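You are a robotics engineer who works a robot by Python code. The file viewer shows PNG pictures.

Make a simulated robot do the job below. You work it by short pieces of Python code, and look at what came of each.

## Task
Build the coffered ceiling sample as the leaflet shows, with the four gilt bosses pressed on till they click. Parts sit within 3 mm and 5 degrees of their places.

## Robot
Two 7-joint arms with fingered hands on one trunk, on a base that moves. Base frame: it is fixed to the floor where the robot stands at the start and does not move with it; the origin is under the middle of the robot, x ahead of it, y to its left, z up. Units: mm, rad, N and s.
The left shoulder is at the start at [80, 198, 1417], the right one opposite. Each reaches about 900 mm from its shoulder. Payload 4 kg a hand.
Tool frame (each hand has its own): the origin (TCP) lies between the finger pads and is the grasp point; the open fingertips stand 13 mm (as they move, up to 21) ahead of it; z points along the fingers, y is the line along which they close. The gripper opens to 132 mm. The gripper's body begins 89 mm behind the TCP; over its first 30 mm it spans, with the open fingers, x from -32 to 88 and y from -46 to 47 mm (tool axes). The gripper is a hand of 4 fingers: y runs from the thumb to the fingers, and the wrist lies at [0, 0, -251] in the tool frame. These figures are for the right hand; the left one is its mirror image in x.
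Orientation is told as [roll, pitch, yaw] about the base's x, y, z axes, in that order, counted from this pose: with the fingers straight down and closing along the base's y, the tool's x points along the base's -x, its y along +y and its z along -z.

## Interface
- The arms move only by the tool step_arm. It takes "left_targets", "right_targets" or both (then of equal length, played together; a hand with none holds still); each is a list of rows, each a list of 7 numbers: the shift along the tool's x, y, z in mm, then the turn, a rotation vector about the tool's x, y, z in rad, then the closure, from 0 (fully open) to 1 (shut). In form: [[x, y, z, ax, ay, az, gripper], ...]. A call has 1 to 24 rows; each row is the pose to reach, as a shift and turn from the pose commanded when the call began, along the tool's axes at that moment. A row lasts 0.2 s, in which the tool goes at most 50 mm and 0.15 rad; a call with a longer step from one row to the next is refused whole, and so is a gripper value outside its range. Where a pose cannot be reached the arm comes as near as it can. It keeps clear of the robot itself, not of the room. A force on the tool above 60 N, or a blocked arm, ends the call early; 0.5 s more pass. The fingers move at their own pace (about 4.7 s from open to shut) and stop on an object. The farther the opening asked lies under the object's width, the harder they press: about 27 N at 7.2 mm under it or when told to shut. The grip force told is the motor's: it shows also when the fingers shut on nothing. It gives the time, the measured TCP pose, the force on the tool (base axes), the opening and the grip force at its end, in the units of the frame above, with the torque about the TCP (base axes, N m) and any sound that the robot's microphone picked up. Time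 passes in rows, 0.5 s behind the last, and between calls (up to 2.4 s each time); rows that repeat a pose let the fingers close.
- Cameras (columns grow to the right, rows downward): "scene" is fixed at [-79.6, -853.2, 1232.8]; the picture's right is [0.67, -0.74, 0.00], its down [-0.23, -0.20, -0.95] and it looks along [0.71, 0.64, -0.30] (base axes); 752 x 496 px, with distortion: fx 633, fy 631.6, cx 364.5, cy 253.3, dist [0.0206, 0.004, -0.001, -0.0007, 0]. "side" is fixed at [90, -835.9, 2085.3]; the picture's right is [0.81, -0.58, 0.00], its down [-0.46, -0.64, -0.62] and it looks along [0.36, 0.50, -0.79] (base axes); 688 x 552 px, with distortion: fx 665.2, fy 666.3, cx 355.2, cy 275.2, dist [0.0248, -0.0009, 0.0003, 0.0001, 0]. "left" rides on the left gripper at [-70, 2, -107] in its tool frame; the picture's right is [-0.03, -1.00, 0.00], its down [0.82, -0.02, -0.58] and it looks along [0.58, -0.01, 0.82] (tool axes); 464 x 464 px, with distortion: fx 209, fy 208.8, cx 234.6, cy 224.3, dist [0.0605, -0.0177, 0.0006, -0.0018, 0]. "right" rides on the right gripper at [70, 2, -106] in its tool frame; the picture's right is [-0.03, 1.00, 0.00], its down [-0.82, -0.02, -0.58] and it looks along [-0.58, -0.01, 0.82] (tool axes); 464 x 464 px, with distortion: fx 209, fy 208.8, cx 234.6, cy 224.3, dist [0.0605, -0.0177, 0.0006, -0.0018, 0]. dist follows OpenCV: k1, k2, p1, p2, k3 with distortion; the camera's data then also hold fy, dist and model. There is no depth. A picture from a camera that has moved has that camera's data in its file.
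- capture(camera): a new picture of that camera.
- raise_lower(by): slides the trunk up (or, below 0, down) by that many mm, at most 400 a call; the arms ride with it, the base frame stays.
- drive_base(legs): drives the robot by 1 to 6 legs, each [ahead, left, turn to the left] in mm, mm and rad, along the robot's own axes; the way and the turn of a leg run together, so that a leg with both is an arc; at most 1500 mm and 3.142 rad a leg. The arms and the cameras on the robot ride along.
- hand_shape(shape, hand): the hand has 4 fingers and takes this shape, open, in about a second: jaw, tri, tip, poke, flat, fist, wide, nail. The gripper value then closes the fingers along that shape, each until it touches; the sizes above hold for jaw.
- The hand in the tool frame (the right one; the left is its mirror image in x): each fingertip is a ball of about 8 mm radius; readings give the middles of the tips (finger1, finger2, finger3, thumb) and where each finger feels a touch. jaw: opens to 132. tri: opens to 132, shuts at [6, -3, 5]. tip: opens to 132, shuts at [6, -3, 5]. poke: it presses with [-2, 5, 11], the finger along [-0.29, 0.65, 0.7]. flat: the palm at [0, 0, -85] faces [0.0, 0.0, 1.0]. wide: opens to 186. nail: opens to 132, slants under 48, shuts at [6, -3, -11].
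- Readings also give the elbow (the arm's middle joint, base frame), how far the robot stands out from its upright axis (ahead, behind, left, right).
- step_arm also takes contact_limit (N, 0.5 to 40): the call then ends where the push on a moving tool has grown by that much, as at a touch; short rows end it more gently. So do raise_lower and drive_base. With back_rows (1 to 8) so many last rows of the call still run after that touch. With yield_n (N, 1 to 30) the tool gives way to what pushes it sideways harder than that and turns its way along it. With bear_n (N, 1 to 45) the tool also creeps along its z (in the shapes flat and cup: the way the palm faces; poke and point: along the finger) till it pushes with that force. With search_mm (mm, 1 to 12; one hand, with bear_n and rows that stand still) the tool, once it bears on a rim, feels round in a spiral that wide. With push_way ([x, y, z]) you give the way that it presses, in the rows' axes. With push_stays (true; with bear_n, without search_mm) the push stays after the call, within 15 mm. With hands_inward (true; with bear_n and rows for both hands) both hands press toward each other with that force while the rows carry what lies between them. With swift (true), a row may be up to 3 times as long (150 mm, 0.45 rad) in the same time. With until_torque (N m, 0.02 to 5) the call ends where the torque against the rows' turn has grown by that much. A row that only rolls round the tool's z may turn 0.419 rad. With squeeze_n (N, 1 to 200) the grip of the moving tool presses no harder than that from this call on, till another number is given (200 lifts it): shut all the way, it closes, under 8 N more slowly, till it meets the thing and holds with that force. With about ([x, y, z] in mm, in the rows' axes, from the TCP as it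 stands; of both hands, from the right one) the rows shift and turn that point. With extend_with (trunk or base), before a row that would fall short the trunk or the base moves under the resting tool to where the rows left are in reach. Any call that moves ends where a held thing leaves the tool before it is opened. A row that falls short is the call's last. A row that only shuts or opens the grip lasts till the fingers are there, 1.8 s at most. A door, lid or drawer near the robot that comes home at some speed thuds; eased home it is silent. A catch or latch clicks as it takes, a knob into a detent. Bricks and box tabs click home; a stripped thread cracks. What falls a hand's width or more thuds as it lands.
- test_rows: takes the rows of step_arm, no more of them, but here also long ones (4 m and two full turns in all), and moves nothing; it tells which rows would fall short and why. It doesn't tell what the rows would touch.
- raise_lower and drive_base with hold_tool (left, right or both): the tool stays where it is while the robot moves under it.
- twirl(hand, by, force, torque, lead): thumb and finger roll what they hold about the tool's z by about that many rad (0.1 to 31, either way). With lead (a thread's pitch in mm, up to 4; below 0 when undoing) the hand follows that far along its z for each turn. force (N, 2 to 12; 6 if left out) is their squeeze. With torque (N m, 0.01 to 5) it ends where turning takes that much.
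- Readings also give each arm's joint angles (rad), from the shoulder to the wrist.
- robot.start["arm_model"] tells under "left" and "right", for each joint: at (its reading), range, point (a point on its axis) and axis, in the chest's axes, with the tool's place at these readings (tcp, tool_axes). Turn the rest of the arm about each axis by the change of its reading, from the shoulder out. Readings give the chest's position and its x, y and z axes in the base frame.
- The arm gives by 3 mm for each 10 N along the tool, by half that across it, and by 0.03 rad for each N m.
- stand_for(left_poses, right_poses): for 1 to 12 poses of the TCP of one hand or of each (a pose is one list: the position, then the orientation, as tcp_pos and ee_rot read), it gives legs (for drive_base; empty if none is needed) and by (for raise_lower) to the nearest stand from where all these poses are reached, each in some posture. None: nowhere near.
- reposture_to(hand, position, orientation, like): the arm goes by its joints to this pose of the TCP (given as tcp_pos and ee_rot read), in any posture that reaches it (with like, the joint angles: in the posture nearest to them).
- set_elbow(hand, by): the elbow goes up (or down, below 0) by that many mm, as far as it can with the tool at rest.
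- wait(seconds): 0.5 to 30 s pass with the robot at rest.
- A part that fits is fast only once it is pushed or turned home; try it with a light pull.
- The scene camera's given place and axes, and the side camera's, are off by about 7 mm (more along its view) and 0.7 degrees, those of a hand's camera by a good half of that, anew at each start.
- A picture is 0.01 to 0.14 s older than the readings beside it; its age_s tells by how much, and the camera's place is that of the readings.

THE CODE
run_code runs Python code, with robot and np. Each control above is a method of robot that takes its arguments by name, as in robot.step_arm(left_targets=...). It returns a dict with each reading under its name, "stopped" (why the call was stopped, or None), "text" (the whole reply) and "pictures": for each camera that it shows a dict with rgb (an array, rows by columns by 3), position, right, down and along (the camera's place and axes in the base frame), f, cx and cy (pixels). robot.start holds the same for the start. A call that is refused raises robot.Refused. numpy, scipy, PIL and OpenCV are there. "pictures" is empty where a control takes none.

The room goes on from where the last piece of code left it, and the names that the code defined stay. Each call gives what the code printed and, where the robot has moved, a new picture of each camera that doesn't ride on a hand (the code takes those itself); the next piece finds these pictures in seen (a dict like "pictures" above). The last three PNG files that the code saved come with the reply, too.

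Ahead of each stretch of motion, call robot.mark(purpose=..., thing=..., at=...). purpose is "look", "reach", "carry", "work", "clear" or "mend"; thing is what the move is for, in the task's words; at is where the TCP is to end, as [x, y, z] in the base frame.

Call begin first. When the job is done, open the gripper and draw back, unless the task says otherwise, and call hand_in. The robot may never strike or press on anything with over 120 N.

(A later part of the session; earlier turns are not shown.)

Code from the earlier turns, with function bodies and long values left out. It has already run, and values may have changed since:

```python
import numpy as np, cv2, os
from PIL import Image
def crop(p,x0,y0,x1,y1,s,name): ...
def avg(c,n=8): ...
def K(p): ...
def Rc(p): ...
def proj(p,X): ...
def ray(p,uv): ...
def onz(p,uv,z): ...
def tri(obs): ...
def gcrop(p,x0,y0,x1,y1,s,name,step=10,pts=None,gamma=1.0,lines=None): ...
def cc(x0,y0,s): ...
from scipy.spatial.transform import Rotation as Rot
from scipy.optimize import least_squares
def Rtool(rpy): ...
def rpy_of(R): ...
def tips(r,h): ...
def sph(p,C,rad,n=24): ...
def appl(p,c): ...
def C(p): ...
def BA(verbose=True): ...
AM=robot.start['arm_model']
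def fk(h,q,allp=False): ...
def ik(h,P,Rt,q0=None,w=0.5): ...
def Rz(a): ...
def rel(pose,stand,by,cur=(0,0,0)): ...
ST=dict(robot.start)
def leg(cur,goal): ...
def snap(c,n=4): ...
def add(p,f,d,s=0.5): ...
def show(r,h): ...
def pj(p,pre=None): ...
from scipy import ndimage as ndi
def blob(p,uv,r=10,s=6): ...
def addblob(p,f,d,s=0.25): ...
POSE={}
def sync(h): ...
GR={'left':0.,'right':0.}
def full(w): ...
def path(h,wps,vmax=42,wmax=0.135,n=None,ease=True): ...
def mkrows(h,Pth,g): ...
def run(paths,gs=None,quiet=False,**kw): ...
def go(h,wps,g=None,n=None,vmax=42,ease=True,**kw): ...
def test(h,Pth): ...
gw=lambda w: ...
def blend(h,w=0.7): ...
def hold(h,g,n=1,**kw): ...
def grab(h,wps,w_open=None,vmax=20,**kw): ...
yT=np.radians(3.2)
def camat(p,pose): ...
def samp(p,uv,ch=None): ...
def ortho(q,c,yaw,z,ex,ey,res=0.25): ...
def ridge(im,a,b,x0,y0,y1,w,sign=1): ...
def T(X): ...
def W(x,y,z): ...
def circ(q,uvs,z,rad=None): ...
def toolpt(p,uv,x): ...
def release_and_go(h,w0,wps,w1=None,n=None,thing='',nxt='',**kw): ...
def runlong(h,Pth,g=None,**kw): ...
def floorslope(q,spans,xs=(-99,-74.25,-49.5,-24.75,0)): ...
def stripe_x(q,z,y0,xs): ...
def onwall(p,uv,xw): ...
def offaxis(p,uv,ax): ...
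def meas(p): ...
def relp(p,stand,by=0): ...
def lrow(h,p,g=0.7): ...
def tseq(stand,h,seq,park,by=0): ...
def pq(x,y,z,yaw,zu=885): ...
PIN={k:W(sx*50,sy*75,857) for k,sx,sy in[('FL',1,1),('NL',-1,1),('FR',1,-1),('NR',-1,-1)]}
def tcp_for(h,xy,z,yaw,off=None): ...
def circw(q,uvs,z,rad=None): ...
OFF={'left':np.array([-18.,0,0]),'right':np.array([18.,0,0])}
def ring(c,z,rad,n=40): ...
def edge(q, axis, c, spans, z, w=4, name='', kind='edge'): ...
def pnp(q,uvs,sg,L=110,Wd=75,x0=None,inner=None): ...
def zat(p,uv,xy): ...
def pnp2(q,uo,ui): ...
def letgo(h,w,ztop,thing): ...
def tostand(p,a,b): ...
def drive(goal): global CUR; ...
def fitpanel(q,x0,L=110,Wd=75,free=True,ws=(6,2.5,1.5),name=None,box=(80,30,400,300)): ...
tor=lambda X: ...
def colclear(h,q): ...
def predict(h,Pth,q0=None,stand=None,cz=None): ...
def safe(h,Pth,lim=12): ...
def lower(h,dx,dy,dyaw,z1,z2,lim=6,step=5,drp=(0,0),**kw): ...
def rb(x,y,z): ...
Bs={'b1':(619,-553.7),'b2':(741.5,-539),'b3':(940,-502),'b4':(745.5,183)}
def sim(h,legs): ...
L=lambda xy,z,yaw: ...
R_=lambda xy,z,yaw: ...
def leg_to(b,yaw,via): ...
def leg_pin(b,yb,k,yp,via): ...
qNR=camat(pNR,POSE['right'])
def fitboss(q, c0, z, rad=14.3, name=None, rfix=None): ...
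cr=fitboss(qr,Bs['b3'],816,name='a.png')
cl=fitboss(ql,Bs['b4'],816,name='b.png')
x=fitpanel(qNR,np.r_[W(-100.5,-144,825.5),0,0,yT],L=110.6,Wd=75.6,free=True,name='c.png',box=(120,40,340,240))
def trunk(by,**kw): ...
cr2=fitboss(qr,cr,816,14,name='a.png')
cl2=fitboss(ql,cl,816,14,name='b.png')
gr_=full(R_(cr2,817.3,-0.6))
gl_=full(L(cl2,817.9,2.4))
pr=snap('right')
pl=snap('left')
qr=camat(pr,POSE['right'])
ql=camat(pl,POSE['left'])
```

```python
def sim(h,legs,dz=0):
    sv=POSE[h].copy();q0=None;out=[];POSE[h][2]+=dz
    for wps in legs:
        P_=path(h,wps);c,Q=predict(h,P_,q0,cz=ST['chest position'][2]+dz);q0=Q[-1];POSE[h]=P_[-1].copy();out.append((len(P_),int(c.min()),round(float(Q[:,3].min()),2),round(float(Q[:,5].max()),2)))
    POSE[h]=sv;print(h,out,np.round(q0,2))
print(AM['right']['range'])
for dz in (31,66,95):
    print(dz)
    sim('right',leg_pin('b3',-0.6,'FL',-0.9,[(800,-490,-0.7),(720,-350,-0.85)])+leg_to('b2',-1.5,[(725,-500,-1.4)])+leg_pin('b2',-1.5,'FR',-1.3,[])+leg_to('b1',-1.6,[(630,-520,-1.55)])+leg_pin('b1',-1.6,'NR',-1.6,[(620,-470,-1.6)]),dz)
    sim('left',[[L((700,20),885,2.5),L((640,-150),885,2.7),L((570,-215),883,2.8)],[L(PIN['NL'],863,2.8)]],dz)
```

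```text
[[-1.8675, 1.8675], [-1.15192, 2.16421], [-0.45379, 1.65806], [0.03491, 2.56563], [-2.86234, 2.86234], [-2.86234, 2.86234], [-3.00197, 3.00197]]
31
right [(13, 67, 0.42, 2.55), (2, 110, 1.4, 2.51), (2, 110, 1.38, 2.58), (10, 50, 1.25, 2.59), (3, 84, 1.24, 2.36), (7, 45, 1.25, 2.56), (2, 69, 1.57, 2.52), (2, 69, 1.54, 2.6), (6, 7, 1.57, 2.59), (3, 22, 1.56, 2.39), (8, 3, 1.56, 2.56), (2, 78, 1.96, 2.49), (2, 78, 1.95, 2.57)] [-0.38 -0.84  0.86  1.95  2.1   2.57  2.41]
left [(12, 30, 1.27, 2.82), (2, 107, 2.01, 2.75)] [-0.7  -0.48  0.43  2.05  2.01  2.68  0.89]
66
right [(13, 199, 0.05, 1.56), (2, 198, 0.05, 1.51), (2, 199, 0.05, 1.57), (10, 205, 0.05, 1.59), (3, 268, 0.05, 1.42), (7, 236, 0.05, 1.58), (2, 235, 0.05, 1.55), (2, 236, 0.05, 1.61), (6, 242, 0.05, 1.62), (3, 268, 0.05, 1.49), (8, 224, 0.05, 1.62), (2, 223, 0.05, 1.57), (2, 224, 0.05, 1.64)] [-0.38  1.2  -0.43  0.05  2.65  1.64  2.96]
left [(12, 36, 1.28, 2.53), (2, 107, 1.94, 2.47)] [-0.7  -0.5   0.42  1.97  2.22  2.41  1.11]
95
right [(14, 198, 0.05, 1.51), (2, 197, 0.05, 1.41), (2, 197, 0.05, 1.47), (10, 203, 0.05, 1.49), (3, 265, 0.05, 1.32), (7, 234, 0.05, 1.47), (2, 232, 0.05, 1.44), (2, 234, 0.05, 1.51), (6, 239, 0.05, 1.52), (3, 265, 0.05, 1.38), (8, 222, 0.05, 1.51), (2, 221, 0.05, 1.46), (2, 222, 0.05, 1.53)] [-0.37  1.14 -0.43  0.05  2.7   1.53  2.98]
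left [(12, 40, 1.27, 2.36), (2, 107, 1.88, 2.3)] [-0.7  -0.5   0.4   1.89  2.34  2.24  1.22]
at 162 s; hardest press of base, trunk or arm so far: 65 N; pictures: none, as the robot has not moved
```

```python
for dz in (31,66,95):
    print(dz)
    first=[[(900,-510,max(817+dz,875),-0.62),(800,-490,886,-0.7),(720,-350,886,-0.85),R_(PIN['FL'],883,-0.9)],[R_(PIN['FL'],863,-0.9)],[R_(PIN['FL'],890,-0.9)]]
    sim('right',first+leg_to('b2',-1.5,[(725,-500,-1.4)])+leg_pin('b2',-1.5,'FR',-1.3,[])+leg_to('b1',-1.6,[(630,-520,-1.55)])+leg_pin('b1',-1.6,'NR',-1.6,[(620,-470,-1.6)]),dz)
```

```text
31
right [(13, 68, 0.49, 2.57), (2, 110, 1.41, 2.52), (2, 110, 1.38, 2.59), (10, 51, 1.26, 2.6), (3, 85, 1.25, 2.36), (7, 46, 1.26, 2.57), (2, 69, 1.58, 2.53), (2, 69, 1.55, 2.6), (6, 7, 1.57, 2.6), (3, 23, 1.56, 2.4), (8, 4, 1.57, 2.57), (2, 78, 1.97, 2.5), (2, 78, 1.96, 2.58)] [-0.38 -0.84  0.85  1.96  2.1   2.58  2.41]
66
right [(13, 73, 0.5, 2.41), (2, 110, 1.41, 2.37), (2, 110, 1.41, 2.44), (10, 57, 1.27, 2.45), (3, 92, 1.23, 2.23), (7, 52, 1.25, 2.42), (2, 69, 1.59, 2.38), (2, 69, 1.59, 2.46), (6, 17, 1.6, 2.46), (3, 32, 1.55, 2.27), (8, 14, 1.57, 2.42), (2, 79, 1.94, 2.32), (2, 78, 1.95, 2.41)] [-0.38 -0.77  0.7   1.95  2.23  2.41  2.54]
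95
right [(13, 76, 0.5, 2.28), (2, 110, 1.38, 2.23), (2, 110, 1.39, 2.3), (10, 60, 1.25, 2.32), (3, 97, 1.18, 2.1), (7, 55, 1.21, 2.28), (2, 70, 1.56, 2.24), (2, 69, 1.57, 2.32), (6, 22, 1.58, 2.32), (3, 38, 1.51, 2.15), (8, 19, 1.54, 2.29), (2, 78, 1.89, 2.18), (2, 79, 1.9, 2.26)] [-0.38 -0.74  0.62  1.92  2.32  2.26  2.63]
at 162 s; hardest press of base, trunk or arm so far: 65 N; pictures: none, as the robot has not moved
```

```python
yF=-0.9
def camdir(h,yaw): return (Rtool([0,0,yaw])@OFF[h])[:2]/18
robot.mark(purpose='carry',thing='gilt boss',at=[float(v) for v in R_(PIN['FL'],863,yF)[:3]])
r=trunk(78)
print(r['right_touch'],r['left_touch'])
Pr=path('right',[(880,-508,895,-0.63),(795,-480,894,-0.7),(725,-350,890,-0.85),R_(PIN['FL'][:2]-23*camdir('right',yF),881,yF)])
print(np.round(Pr,2))
if safe('right',Pr,18):
    r=run({'right':Pr})
    pr=snap('right');print(pr['id']);qr=camat(pr,POSE['right'])
    gcrop(qr,0,0,464,464,2,'a.png',40,lines=[proj(qr,ring(PIN['FL'],z,4)) for z in (848.5,857)])
    c0=POSE['right'][:3]+Rtool(POSE['right'][3:])@[18,0,1.5]
    cb=fitboss(qr,c0,c0[2],14,name='b.png')
```

```text
None 1306.2 [302.6, -230.3, 1382.9] [-716.0, 124.0] [-794.0, 46.0]
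left [759.46 169.85 895.9    0.     0.     2.4 ] [760.0, 171.0, 894.1] [-0.6, -0.1, -0.1]
right [ 954.76 -513.11  895.3     0.      0.     -0.6 ] [955.0, -511.4, 894.9] [-0.9, -0.3, 0.3]
[[17.5, 12.7, 6.0], None, None, [18.8, -13.2, 5.0]] [[-18.7, 14.2, 4.1], None, None, [-17.9, -13.8, 3.3]]
[[ 934.87 -512.65  895.27    0.      0.     -0.61]
 [ 895.2  -509.62  895.09    0.      0.     -0.62]
 [ 855.86 -503.82  894.82    0.      0.     -0.64]
 [ 817.97 -491.83  894.4     0.      0.     -0.67]
 [ 784.55 -470.86  893.72    0.      0.     -0.72]
 [ 763.14 -437.47  892.84    0.      0.     -0.76]
 [ 746.95 -401.14  891.83    0.      0.     -0.8 ]
 [ 731.64 -364.43  890.6     0.      0.     -0.84]
 [ 714.63 -328.5   888.85    0.      0.     -0.86]
 [ 697.93 -292.47  886.21    0.      0.     -0.88]
 [ 682.05 -256.14  882.86    0.      0.     -0.9 ]
 [ 674.44 -237.85  881.      0.      0.     -0.9 ]]
12 every row is in reach
column clearance 74.0 105.0
167.0 stopped None
right_tcp_pos: [674.6, -237.4, 880.5]
right_ee_rot: [-0.003, -0.002, -0.898]
right_wrist_force: [-0.1, 1.2, 0.1]
right_wrist_torque: [0.03, 0.0, 0.01]
right_gripper_width: 15.8
right_gripper_force: 27.3
right_fingertips: [[17.6, 17.4, 5.9], [-17.9, 5.2, 4.2], [-17.6, -5.3, 3.9], [18.4, -19.4, 4.4]]
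right_touch: [[18.0, 13.8, 5.3], -, -, [19.0, -13.3, 5.0]]
right_joint angles: [-0.66, -0.216, 0.658, 1.414, 2.262, 2.353, 2.152]
right joints allow a turn about the tool's z of: [0.873, -5.411]
chest position: [300.6, -230.2, 1381.5]
hardest press of base, trunk or arm so far: 65 N
stops so far: 1
R21
boss [ 661.57 -223.18   15.09] rms 0.49
at 167 s; hardest press of base, trunk or arm so far: 65 N; pictures: scene, side, a.png, b.png
```

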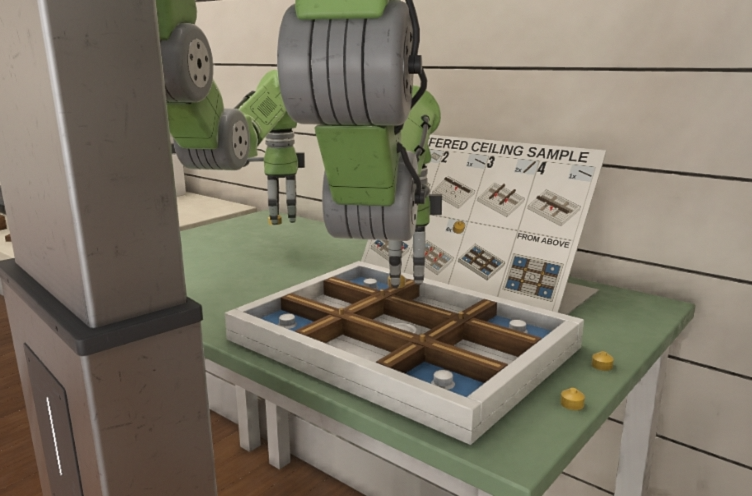

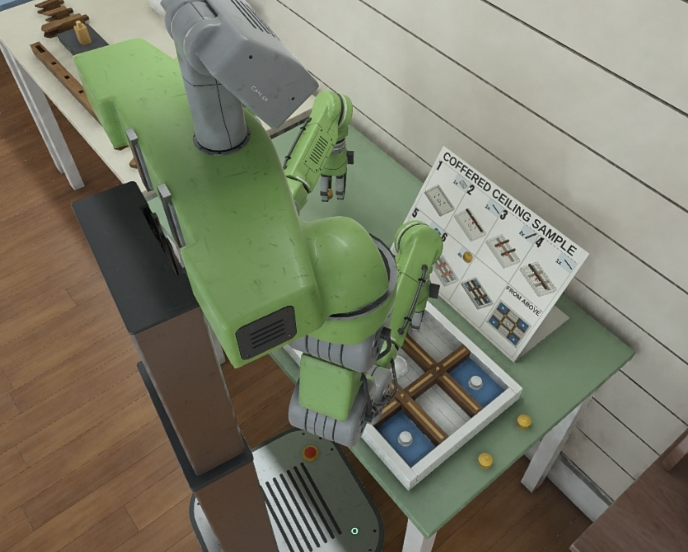

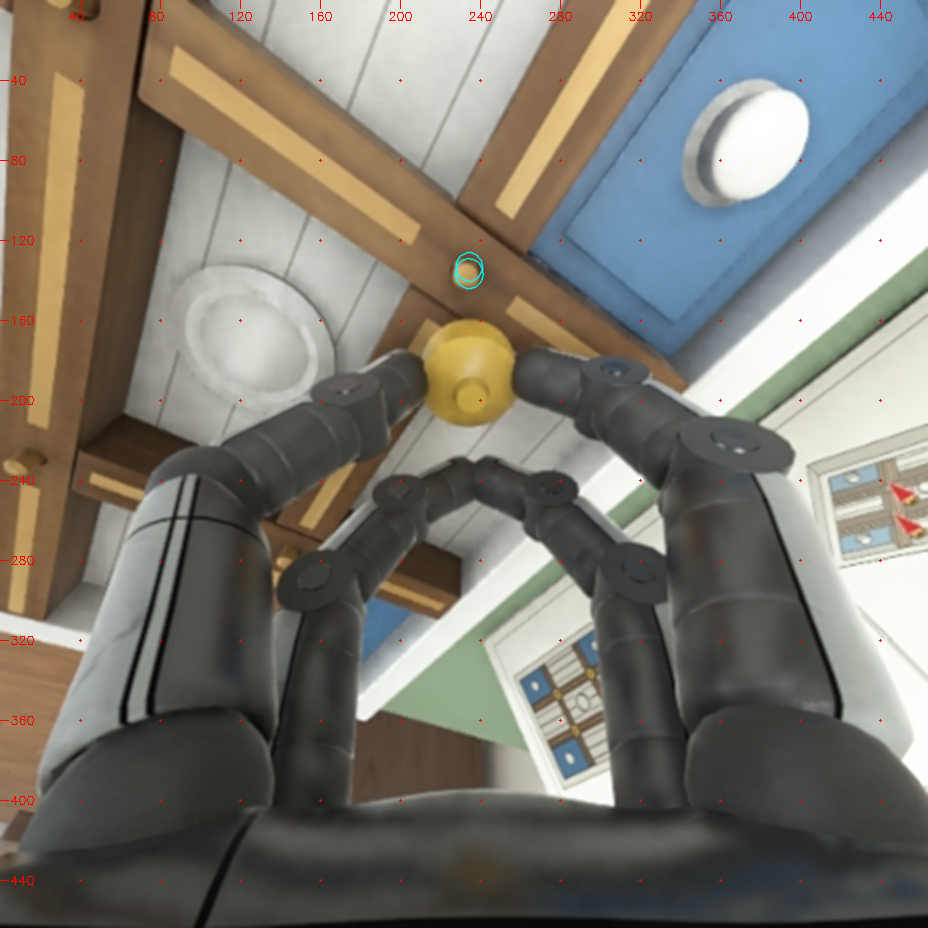

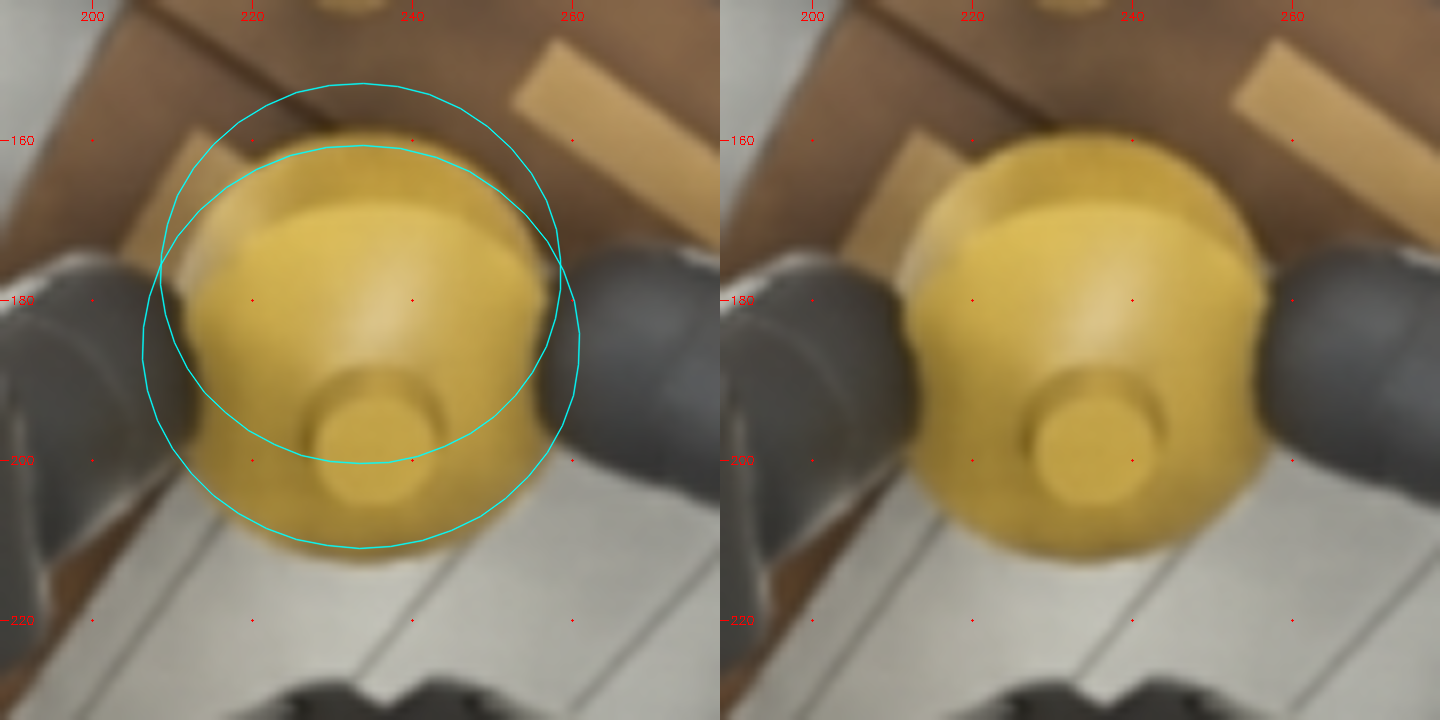

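```python
def heldboss(q,h,x0=(17.3,-0.2,14.5),name=None):
    # unknown: bottom centre in tool frame + tilt about the closing axis
    Rm=Rtool(POSE[h][3:]);P0=POSE[h][:3];sg=1 if h=='right' else -1
    x=np.array([sg*abs(x0[0]),x0[1],x0[2],0.]);sets=[(0,np.radians(np.linspace(-62,62,25))),(13,np.radians(np.linspace(-35,35,13))),(13,np.radians(np.linspace(128,232,21)))]
    hh=np.concatenate([np.full(len(a),z) for z,a in sets]);an=np.concatenate([a for z,a in sets])
    def Wp(x,Pl): return (Pl@Rot.from_rotvec([0,x[3],0]).as_matrix().T+x[:3])@Rm.T+P0
    for w in (2.0,1.2,1.0):
        t=np.arange(-w,w+.01,0.05);rr=14+t[None]
        Pl=np.stack([sg*rr*np.cos(an)[:,None],rr*np.sin(an)[:,None],-hh[:,None]+0*rr],-1)
        uv=proj(q,Wp(x,Pl.reshape(-1,3))).reshape(Pl.shape[:2]+(2,))
        g=np.linalg.norm([ndi.gaussian_filter1d(samp(q,uv,k),3,axis=1,order=1,mode='nearest') for k in range(3)],axis=0)
        U=uv[np.arange(len(an)),g.argmax(1)];rays=np.array([ray(q,u) for u in U])
        def f(xx):
            R2=Rm@Rot.from_rotvec([0,xx[3],0]).as_matrix();o=(q['position']-P0-Rm@xx[:3])@R2;dd=rays@R2;X=o+dd*((-hh-o[2])/dd[:,2])[:,None]
            return np.r_[np.linalg.norm(X[:,:2],axis=1)-14,0.5*(xx[2]-x0[2]),1.0*xx[3]]
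        so=least_squares(f,x,loss='cauchy',f_scale=0.2);x=so.x
    print('held boss (tool)',np.round(x[:3],2),'tilt deg %.1f'%np.degrees(x[3]),'rms',np.median(np.abs(so.fun)).round(2))
    if name:
        a=np.linspace(0,2*np.pi,50)
        gcrop(q,190,100,280,225,8,name,20,lines=[proj(q,Wp(x,np.c_[14*np.cos(a),14*np.sin(a),0*a-z])) for z in (0,13)])
    return x
ob=heldboss(qr,'right',name='a.png')
edge(qr,'x',50,[95,105,115,125,135],848.5,7,'A stripe','ridge')
edge(qr,'x',50,[-30,-40,-50],848.5,7,'A stripe','ridge')
edge(qr,'y',75,[-25,-15,-5,5,15,25],848.5,7,'C stripe','ridge')
edge(qr,'x',-50,[45,30,15,0,-15,-30],848.5,7,'B stripe','ridge')
gcrop(qr,214,116,254,156,20,'b.png',10)
```

```text
held boss (tool) [17.14 -0.85 14.49] tilt deg 1.0 rms 0.05
A stripe x [50.25 50.3  50.4  50.45 50.5 ] mean 50.38 yaw -6.5
A stripe x [49.65 49.55 49.55] mean 49.58 yaw -5.0
C stripe y [73.45 73.45 73.4  73.35 73.35 73.35] mean 73.39 yaw -2.4
B stripe x [-51.6  -51.5  -51.4  -51.35 -51.3  -51.25] mean -51.40 yaw 4.6
at 167 s; hardest press of base, trunk or arm so far: 65 N; pictures: a.png, b.png
```

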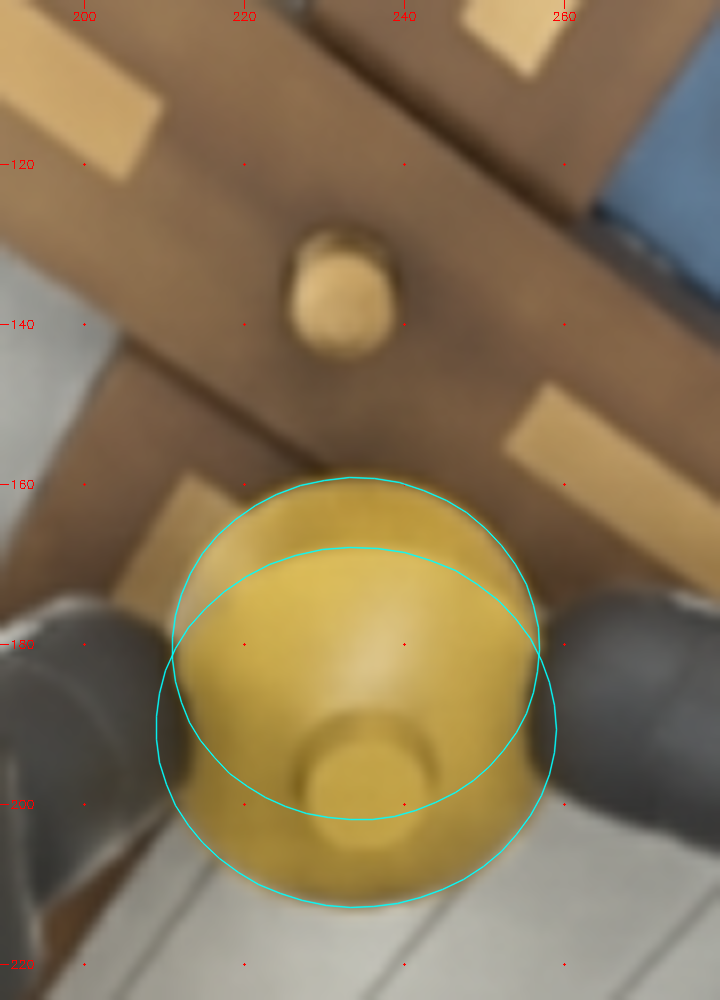

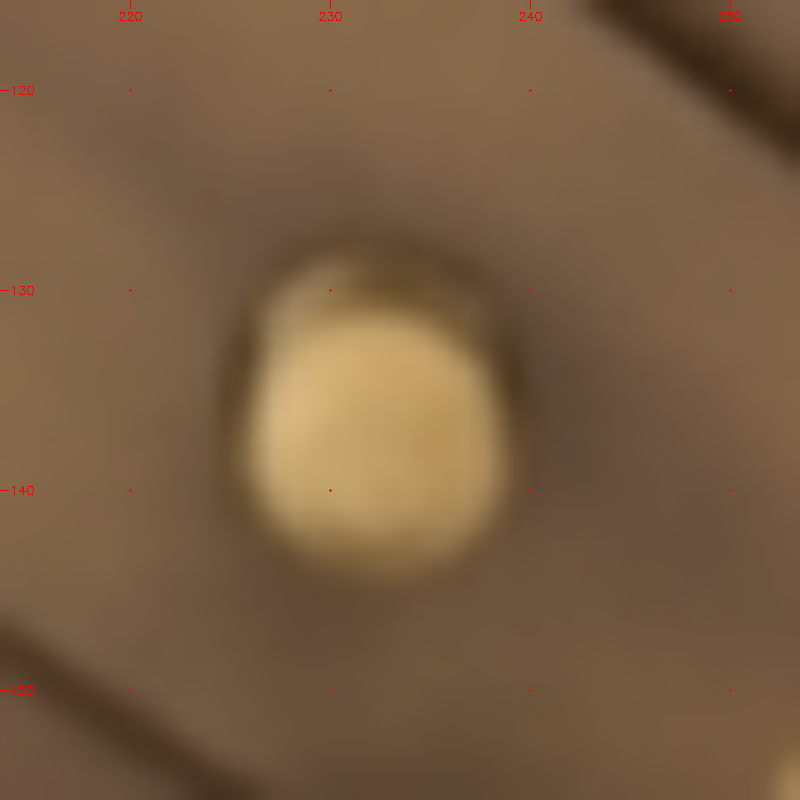

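```python
pin=onz(qr,(232.3,137.6),857.5);print(pin,T(pin))
def onto(h,pin,ob,zbeam,lim=5):
    yaw=POSE[h][5];g=full(tcp_for(h,pin,0,yaw,ob[:3]));zs=zbeam+ob[2];p0=POSE[h].copy()
    rows=[np.r_[0.45*p0[:2]+0.55*g[:2],p0[2]-1,g[3:]],np.r_[g[:2],zs+13,g[3:]]]+[np.r_[g[:2],z,g[3:]] for z in np.arange(zs+10,zs-2.1,-3)]
    r=run({h:np.array(rows)},contact_limit=lim);POSE[h][[0,1,3,4,5]]=g[[0,1,3,4,5]];print('seat z',zs,'now',POSE[h]);
    print([l for l in r['text'].split('\n') if 'sound' in l or 'heard' in l or 'click' in l])
    return r
r=onto('right',pin,ob,850.2)
pr=snap('right');print(pr['id']);qr=camat(pr,POSE['right'])
ob2=heldboss(qr,'right',name='a.png')
s_=snap('scene');gcrop(s_,360,250,450,330,10,'b.png',20)
```

```text
[ 648.41 -206.75  857.5 ] [ 49.39  74.01 857.5 ]
169.4 stopped None
right_tcp_pos: [660.7, -218.7, 863.2]
right_ee_rot: [0.001, -0.001, -0.898]
right_wrist_force: [0.3, -1.8, 3.8]
right_wrist_torque: [0.08, -0.01, 0.02]
right_gripper_width: 15.9
right_gripper_force: 27.5
right_fingertips: [[17.6, 17.4, 5.9], [-17.9, 5.2, 4.2], [-17.6, -5.3, 3.9], [18.4, -19.4, 4.4]]
right_touch: [[18.0, 13.1, 4.6], -, -, [18.8, -14.4, 5.3]]
right_joint angles: [-0.724, -0.199, 0.593, 1.422, 2.311, 2.283, 2.264]
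right joints allow a turn about the tool's z of: [0.698, -5.411]
chest position: [300.1, -230.7, 1381.6]
heard: snap
hardest press of base, trunk or arm so far: 65 N
stops so far: 1
seat z 864.6907711973706 now [ 659.72 -219.65  862.69    0.      0.     -0.9 ]
['heard: snap']
R22
held boss (tool) [16.72 -0.78 13.6 ] tilt deg -0.3 rms 0.07
at 169 s; hardest press of base, trunk or arm so far: 65 N; pictures: scene, side, a.png, b.png
```

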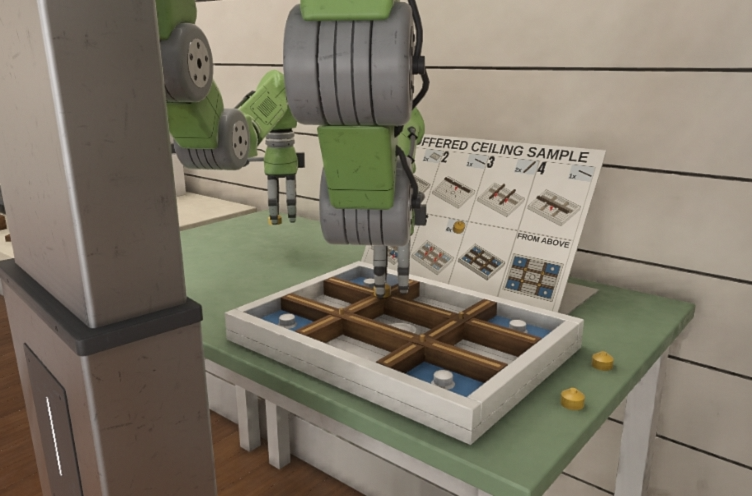

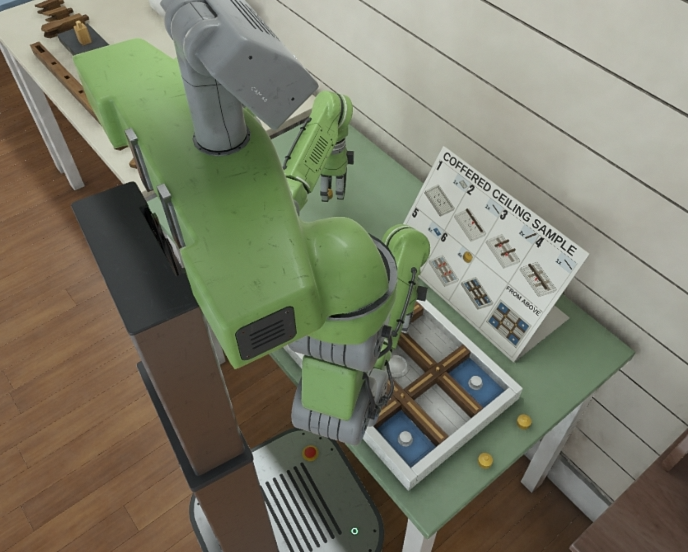

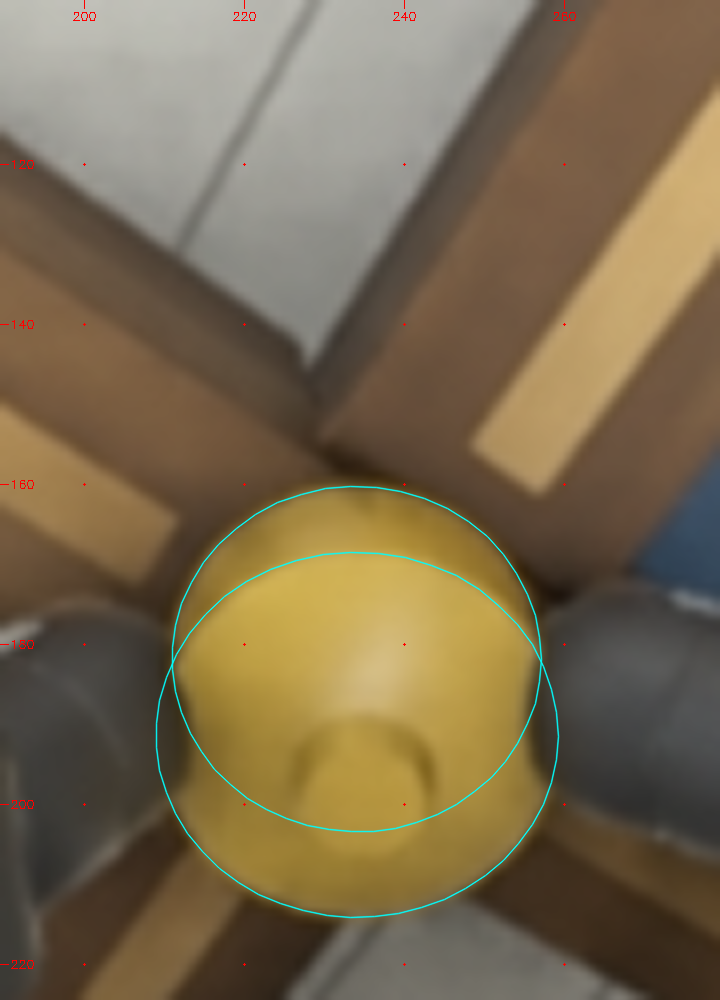

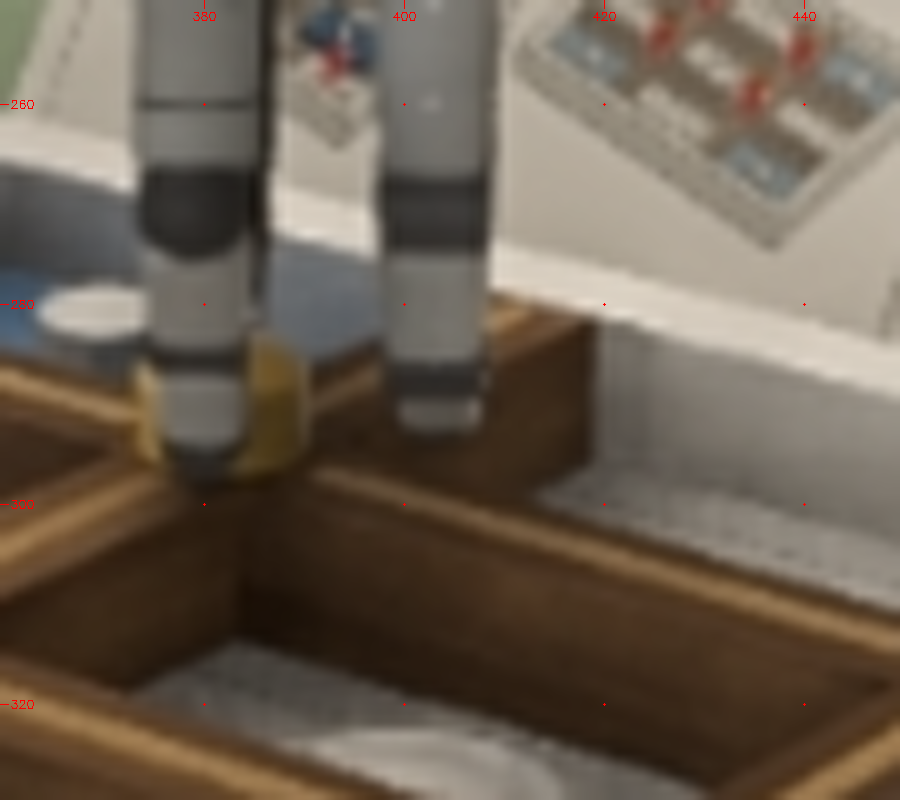

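```python
def pull(h,dz=4.5):
    p=POSE[h].copy();p[2]+=dz;robot.mark(purpose='work',thing='gilt boss',at=[float(v) for v in p[:3]])
    r=run({h:np.array([p,p])});return r
r=pull('right')
pr=snap('right');qr=camat(pr,POSE['right']);ob2=heldboss(qr,'right',name='a.png')
```

```text
170.0 stopped None
right_tcp_pos: [660.2, -219.3, 865.4]
right_ee_rot: [0.002, -0.002, -0.9]
right_wrist_force: [0.4, -2.4, -5.1]
right_wrist_torque: [-0.04, -0.13, 0.02]
right_gripper_width: 15.8
right_gripper_force: 26.9
right_fingertips: [[17.6, 17.4, 5.9], [-17.9, 5.2, 4.2], [-17.6, -5.3, 3.9], [18.4, -19.4, 4.4]]
right_touch: [[18.4, 12.7, 5.0], -, -, [18.7, -14.3, 4.9]]
right_joint angles: [-0.728, -0.202, 0.599, 1.424, 2.302, 2.292, 2.26]
right joints allow a turn about the tool's z of: [0.698, -5.411]
chest position: [301.1, -229.4, 1382.2]
hardest press of base, trunk or arm so far: 65 N
stops so far: 1
held boss (tool) [16.88 -0.74 14.36] tilt deg 0.1 rms 0.06
at 170 s; hardest press of base, trunk or arm so far: 65 N; pictures: scene, side, a.png
```

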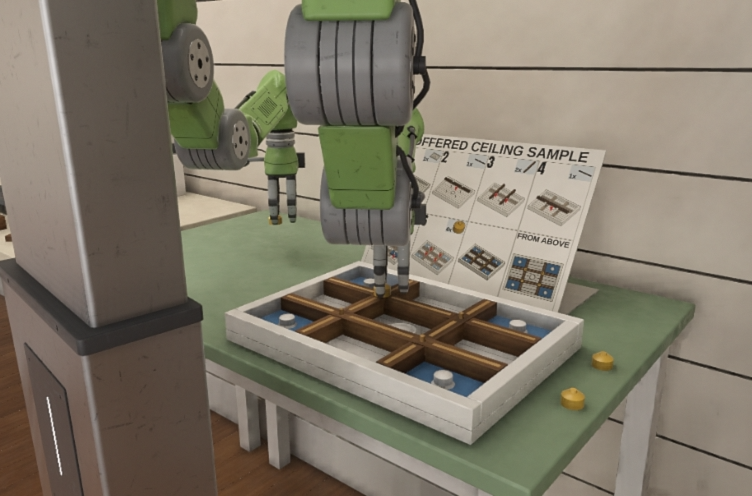

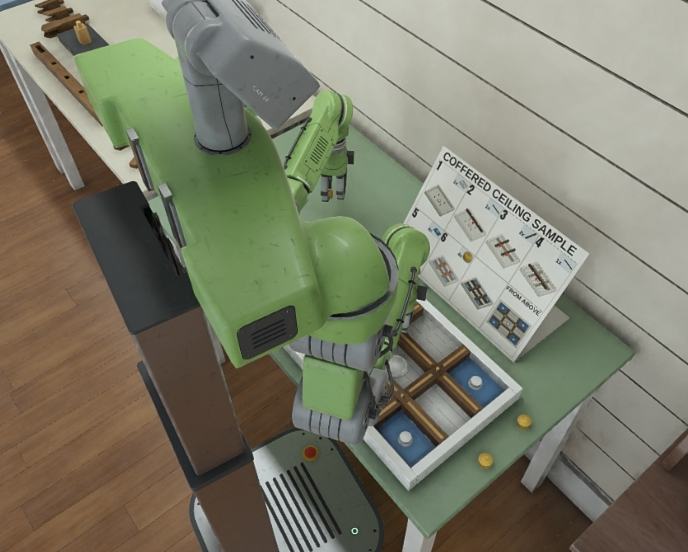

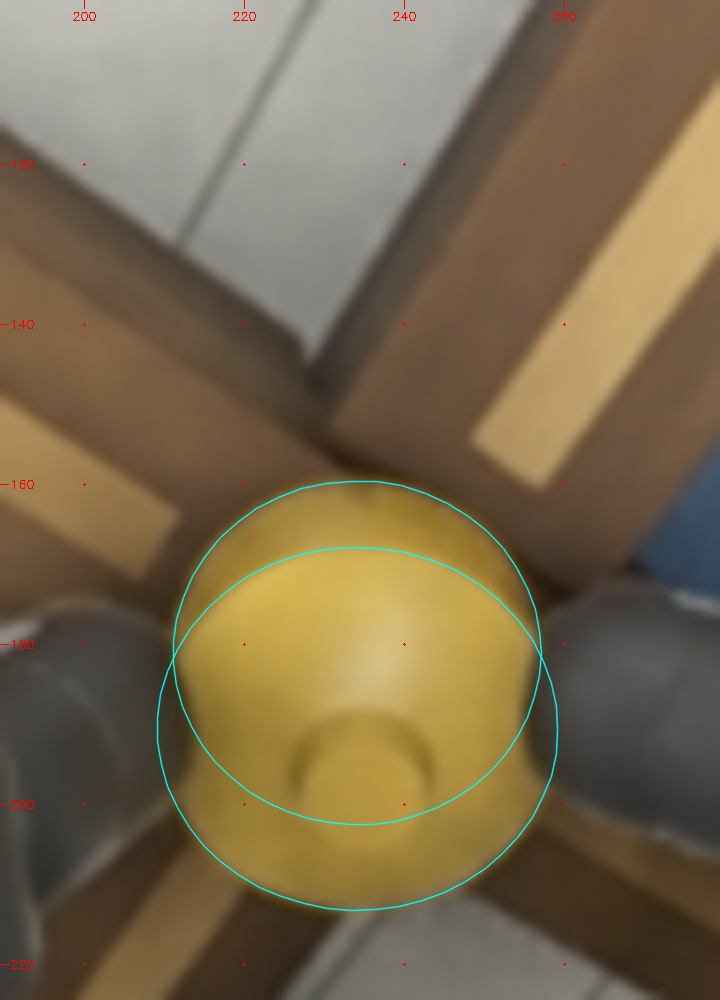

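```python
def unboss(h,ztop=892):
    p0=POSE[h].copy();robot.mark(purpose='clear',thing='gilt boss',at=[float(p0[0]),float(p0[1]),ztop])
    Pth=np.array([np.r_[p0[:2],z,p0[3:]] for z in (p0[2],p0[2]+8,ztop)])
    return run({h:Pth},{h:[gw(36),gw(42),gw(42)]})
r=unboss('right')
pb=snap('right');qb=camat(pb,POSE['right']);gcrop(qb,0,0,464,464,2,'c.png',40)
yN=2.9
wr=[(700,-360,893,-1.15),(730,-495,884,-1.42),R_(Bs['b2'],856,-1.5)]
wl=[L((705,20),897,2.55),L((635,-135),895,2.8),L(PIN['NL'][:2]+[0,-1.5]-23*camdir('left',yN),882,yN)]
n=max(len(path('right',wr)),len(path('left',wl)))
Pr=path('right',wr,n=n);Pl=path('left',wl,n=n)
print(np.round(Pr,2),np.round(Pl,2))
print('tray right outer wall y at x=735:',W(120,-219,0))
safe('right',Pr,18),safe('left',Pl,18)
```

```text
172.7 stopped None
right_tcp_pos: [661.1, -217.7, 891.6]
right_ee_rot: [0.003, -0.002, -0.898]
right_wrist_force: [0.0, -0.1, -0.1]
right_wrist_torque: [0.01, -0.02, -0.02]
right_gripper_width: 42.2
right_gripper_force: 0.0
right_fingertips: [[17.9, 29.2, 5.7], [-18.2, 29.5, 4.6], [-18.0, -29.2, 5.2], [19.5, -28.4, 5.1]]
right_joint angles: [-0.724, -0.227, 0.679, 1.435, 2.222, 2.409, 2.176]
right joints allow a turn about the tool's z of: [0.873, -5.411]
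chest position: [300.1, -228.6, 1382.4]
hardest press of base, trunk or arm so far: 65 N
stops so far: 1
[[ 664.59 -235.01  892.29    0.      0.     -0.93]
 [ 674.03 -265.82  892.7     0.      0.     -0.98]
 [ 683.07 -296.76  892.91    0.      0.     -1.03]
 [ 691.66 -327.82  892.99    0.      0.     -1.09]
 [ 699.75 -359.02  893.      0.      0.     -1.15]
 [ 707.29 -390.35  892.49    0.      0.     -1.21]
 [ 714.37 -421.76  891.02    0.      0.     -1.28]
 [ 721.16 -453.18  888.68    0.      0.     -1.34]
 [ 727.79 -484.54  885.37    0.      0.     -1.4 ]
 [ 734.28 -515.32  878.81    0.      0.     -1.45]
 [ 740.11 -543.63  864.66    0.      0.     -1.49]
 [ 742.77 -556.95  856.      0.      0.     -1.5 ]] [[ 756.19  150.35  896.19    0.      0.      2.41]
 [ 748.26  111.6   896.61    0.      0.      2.44]
 [ 738.72   73.22  896.86    0.      0.      2.48]
 [ 727.83   35.2   896.98    0.      0.      2.52]
 [ 715.8    -2.48  896.99    0.      0.      2.57]
 [ 701.91  -39.51  896.79    0.      0.      2.62]
 [ 686.18  -75.79  896.38    0.      0.      2.69]
 [ 668.67 -111.25  895.75    0.      0.      2.75]
 [ 649.16 -145.63  894.83    0.      0.      2.81]
 [ 627.01 -178.2   891.46    0.      0.      2.85]
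 [ 602.25 -208.43  885.48    0.      0.      2.89]
 [ 588.92 -222.62  882.      0.      0.      2.9 ]]
tray right outer wall y at x=735: [ 735.26 -495.37    0.  ]
12 every row is in reach
column clearance 63.0 94.0
12 left hand would fall short: row 9, 10, 11, 12 (row 9: the arm would meet the other arm; short by 25.0 mm and 0.035 rad; no clear posture reaches the last pose from here; it does with the base 100.0 mm ahead and 0.0 to the left; it does with the tool turned by [-0.07, -0.262, 0.0] rad about the base axes; with extend_with the robot looks for a place from which the rows are in reach)
column clearance 38.0 105.0
at 173 s; hardest press of base, trunk or arm so far: 65 N; pictures: scene, side, c.png
```

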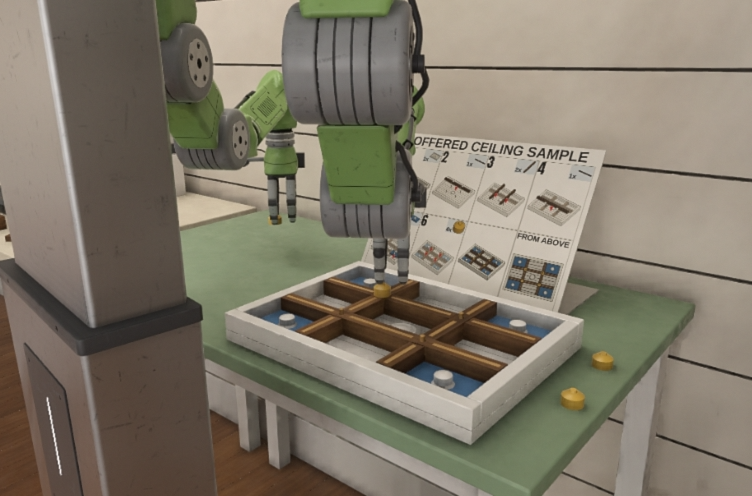

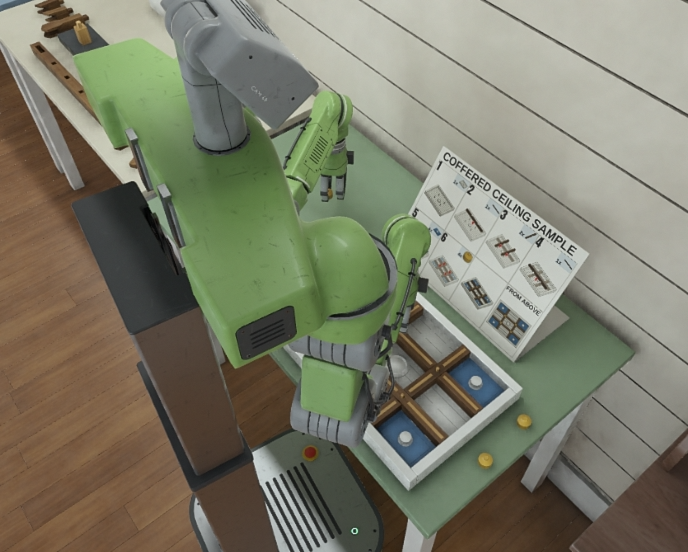

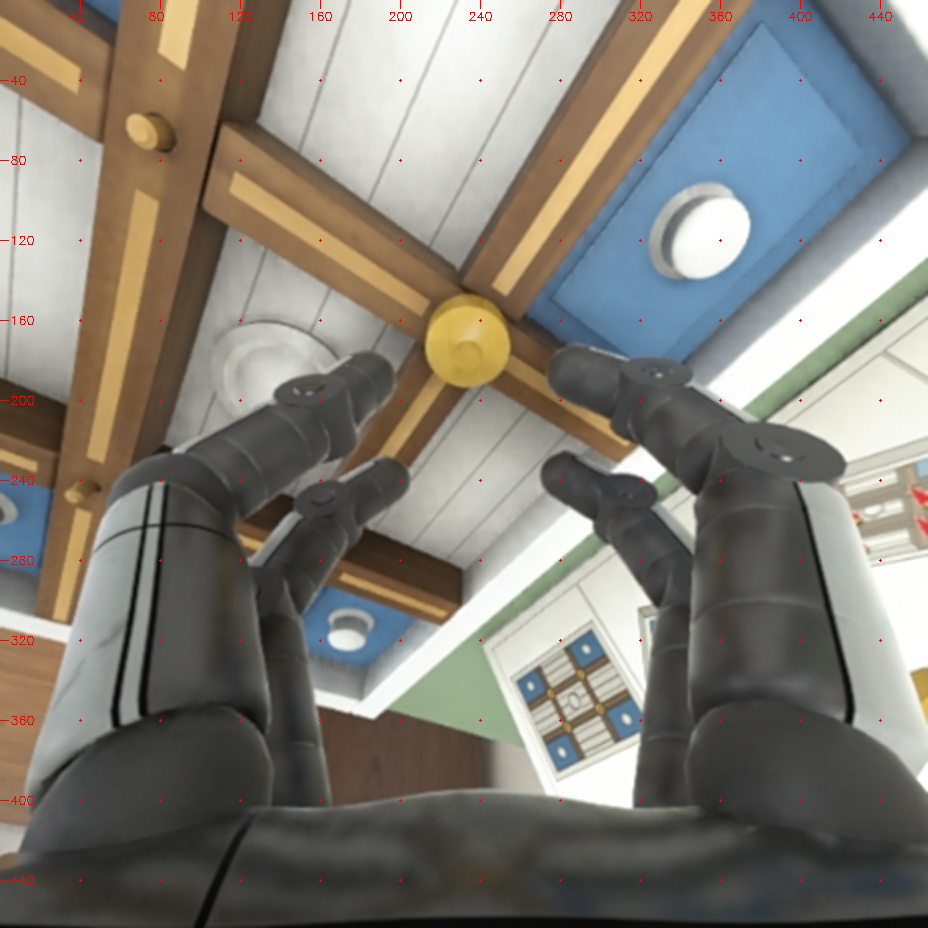

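```python
def test2(Pr,Pl):
    t=robot.test_rows(right_targets=mkrows('right',Pr,GR['right']),left_targets=mkrows('left',Pl,GR['left']))['text'].split('\n')[0];print(t);return t.startswith('every')
if test2(Pr,Pl):
    robot.mark(purpose='carry',thing='gilt boss',at=[float(v) for v in L(PIN['NL'],864,yN)[:3]])
    r=run({'right':Pr,'left':Pl})
    pr=snap('right');pl=snap('left');print(pr['id'],pl['id'])
    qr=camat(pr,POSE['right']);ql=camat(pl,POSE['left'])
    gcrop(ql,0,0,464,464,2,'a.png',40,lines=[proj(ql,ring(PIN['NL'],z,4)) for z in (850,858)])
    ob=heldboss(ql,'left',name='b.png')
    uvp=proj(ql,np.array([PIN['NL']]))[0].round().astype(int);gcrop(ql,uvp[0]-20,uvp[1]-20,uvp[0]+20,uvp[1]+20,20,'c.png',10)
    edge(ql,'x',-50,[95,105,115,125,135],850.5,7,'B stripe','ridge')
    edge(ql,'x',-50,[45,30,15,0],850.5,7,'B stripe','ridge')
    edge(ql,'y',75,[-125,-110,-95,-80],850.5,7,'C stripe','ridge')
    edge(ql,'x',-159,[60,80,100,120],850.5,5,'rim outer')
    cr=fitboss(qr,Bs['b2'],817.5,14)
```

```text
every row is in reach
176.2 stopped None
right_tcp_pos: [742.6, -555.9, 854.4]
right_ee_rot: [0.0, 0.002, -1.498]
right_wrist_force: [-0.1, -0.3, 0.5]
right_wrist_torque: [0.0, 0.04, -0.06]
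right_gripper_width: 42.2
right_gripper_force: 0.1
right_fingertips: [[17.9, 29.2, 5.7], [-18.2, 29.5, 4.6], [-18.0, -29.2, 5.2], [19.5, -28.4, 5.1]]
right_joint angles: [0.206, -0.073, 0.538, 1.312, 2.354, 2.218, 1.974]
right joints allow a turn about the tool's z of: [1.047, -5.236]
chest position: [300.2, -231.7, 1383.2]
hardest press of base, trunk or arm so far: 65 N
stops so far: 1
176.2 stopped None
left_tcp_pos: [589.5, -222.0, 880.4]
left_ee_rot: [0.0, 0.0, 2.9]
left_wrist_force: [-0.5, 0.6, -0.5]
left_wrist_torque: [0.03, -0.02, -0.01]
left_gripper_width: 16.0
left_gripper_force: 26.8
left_fingertips: [[-17.3, 17.8, 4.1], [18.7, 3.9, 3.6], [18.6, -5.1, 3.4], [-18.8, -19.1, 4.2]]
left_touch: [[-17.0, 13.7, 4.2], -, -, [-19.0, -14.5, 4.1]]
left_joint angles: [-0.654, -0.442, 0.431, 1.929, 2.176, 2.473, 1.117]
left joints allow a turn about the tool's z of: [4.363, -1.92]
chest position: [300.2, -231.7, 1383.2]
hardest press of base, trunk or arm so far: 65 N
stops so far: 1
R25 L37
held boss (tool) [-18.32   0.53  14.23] tilt deg -0.1 rms 0.06
B stripe x [-51.35 -51.35 -51.45 -51.45 -51.55] mean -51.43 yaw 5.0
B stripe x [-51.1  -51.05 -51.   -50.9 ] mean -51.01 yaw 4.3
C stripe y [72.75 74.45 73.05 73.  ] mean 73.31 yaw -4.3
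rim outer x [-155.4 -154.7 -159.1 -156.1] mean -156.33 yaw 32.5
boss [ 741.91 -538.91   13.86] rms 0.05
at 176 s; hardest press of base, trunk or arm so far: 65 N; pictures: scene, side, a.png, b.png, c.png
```

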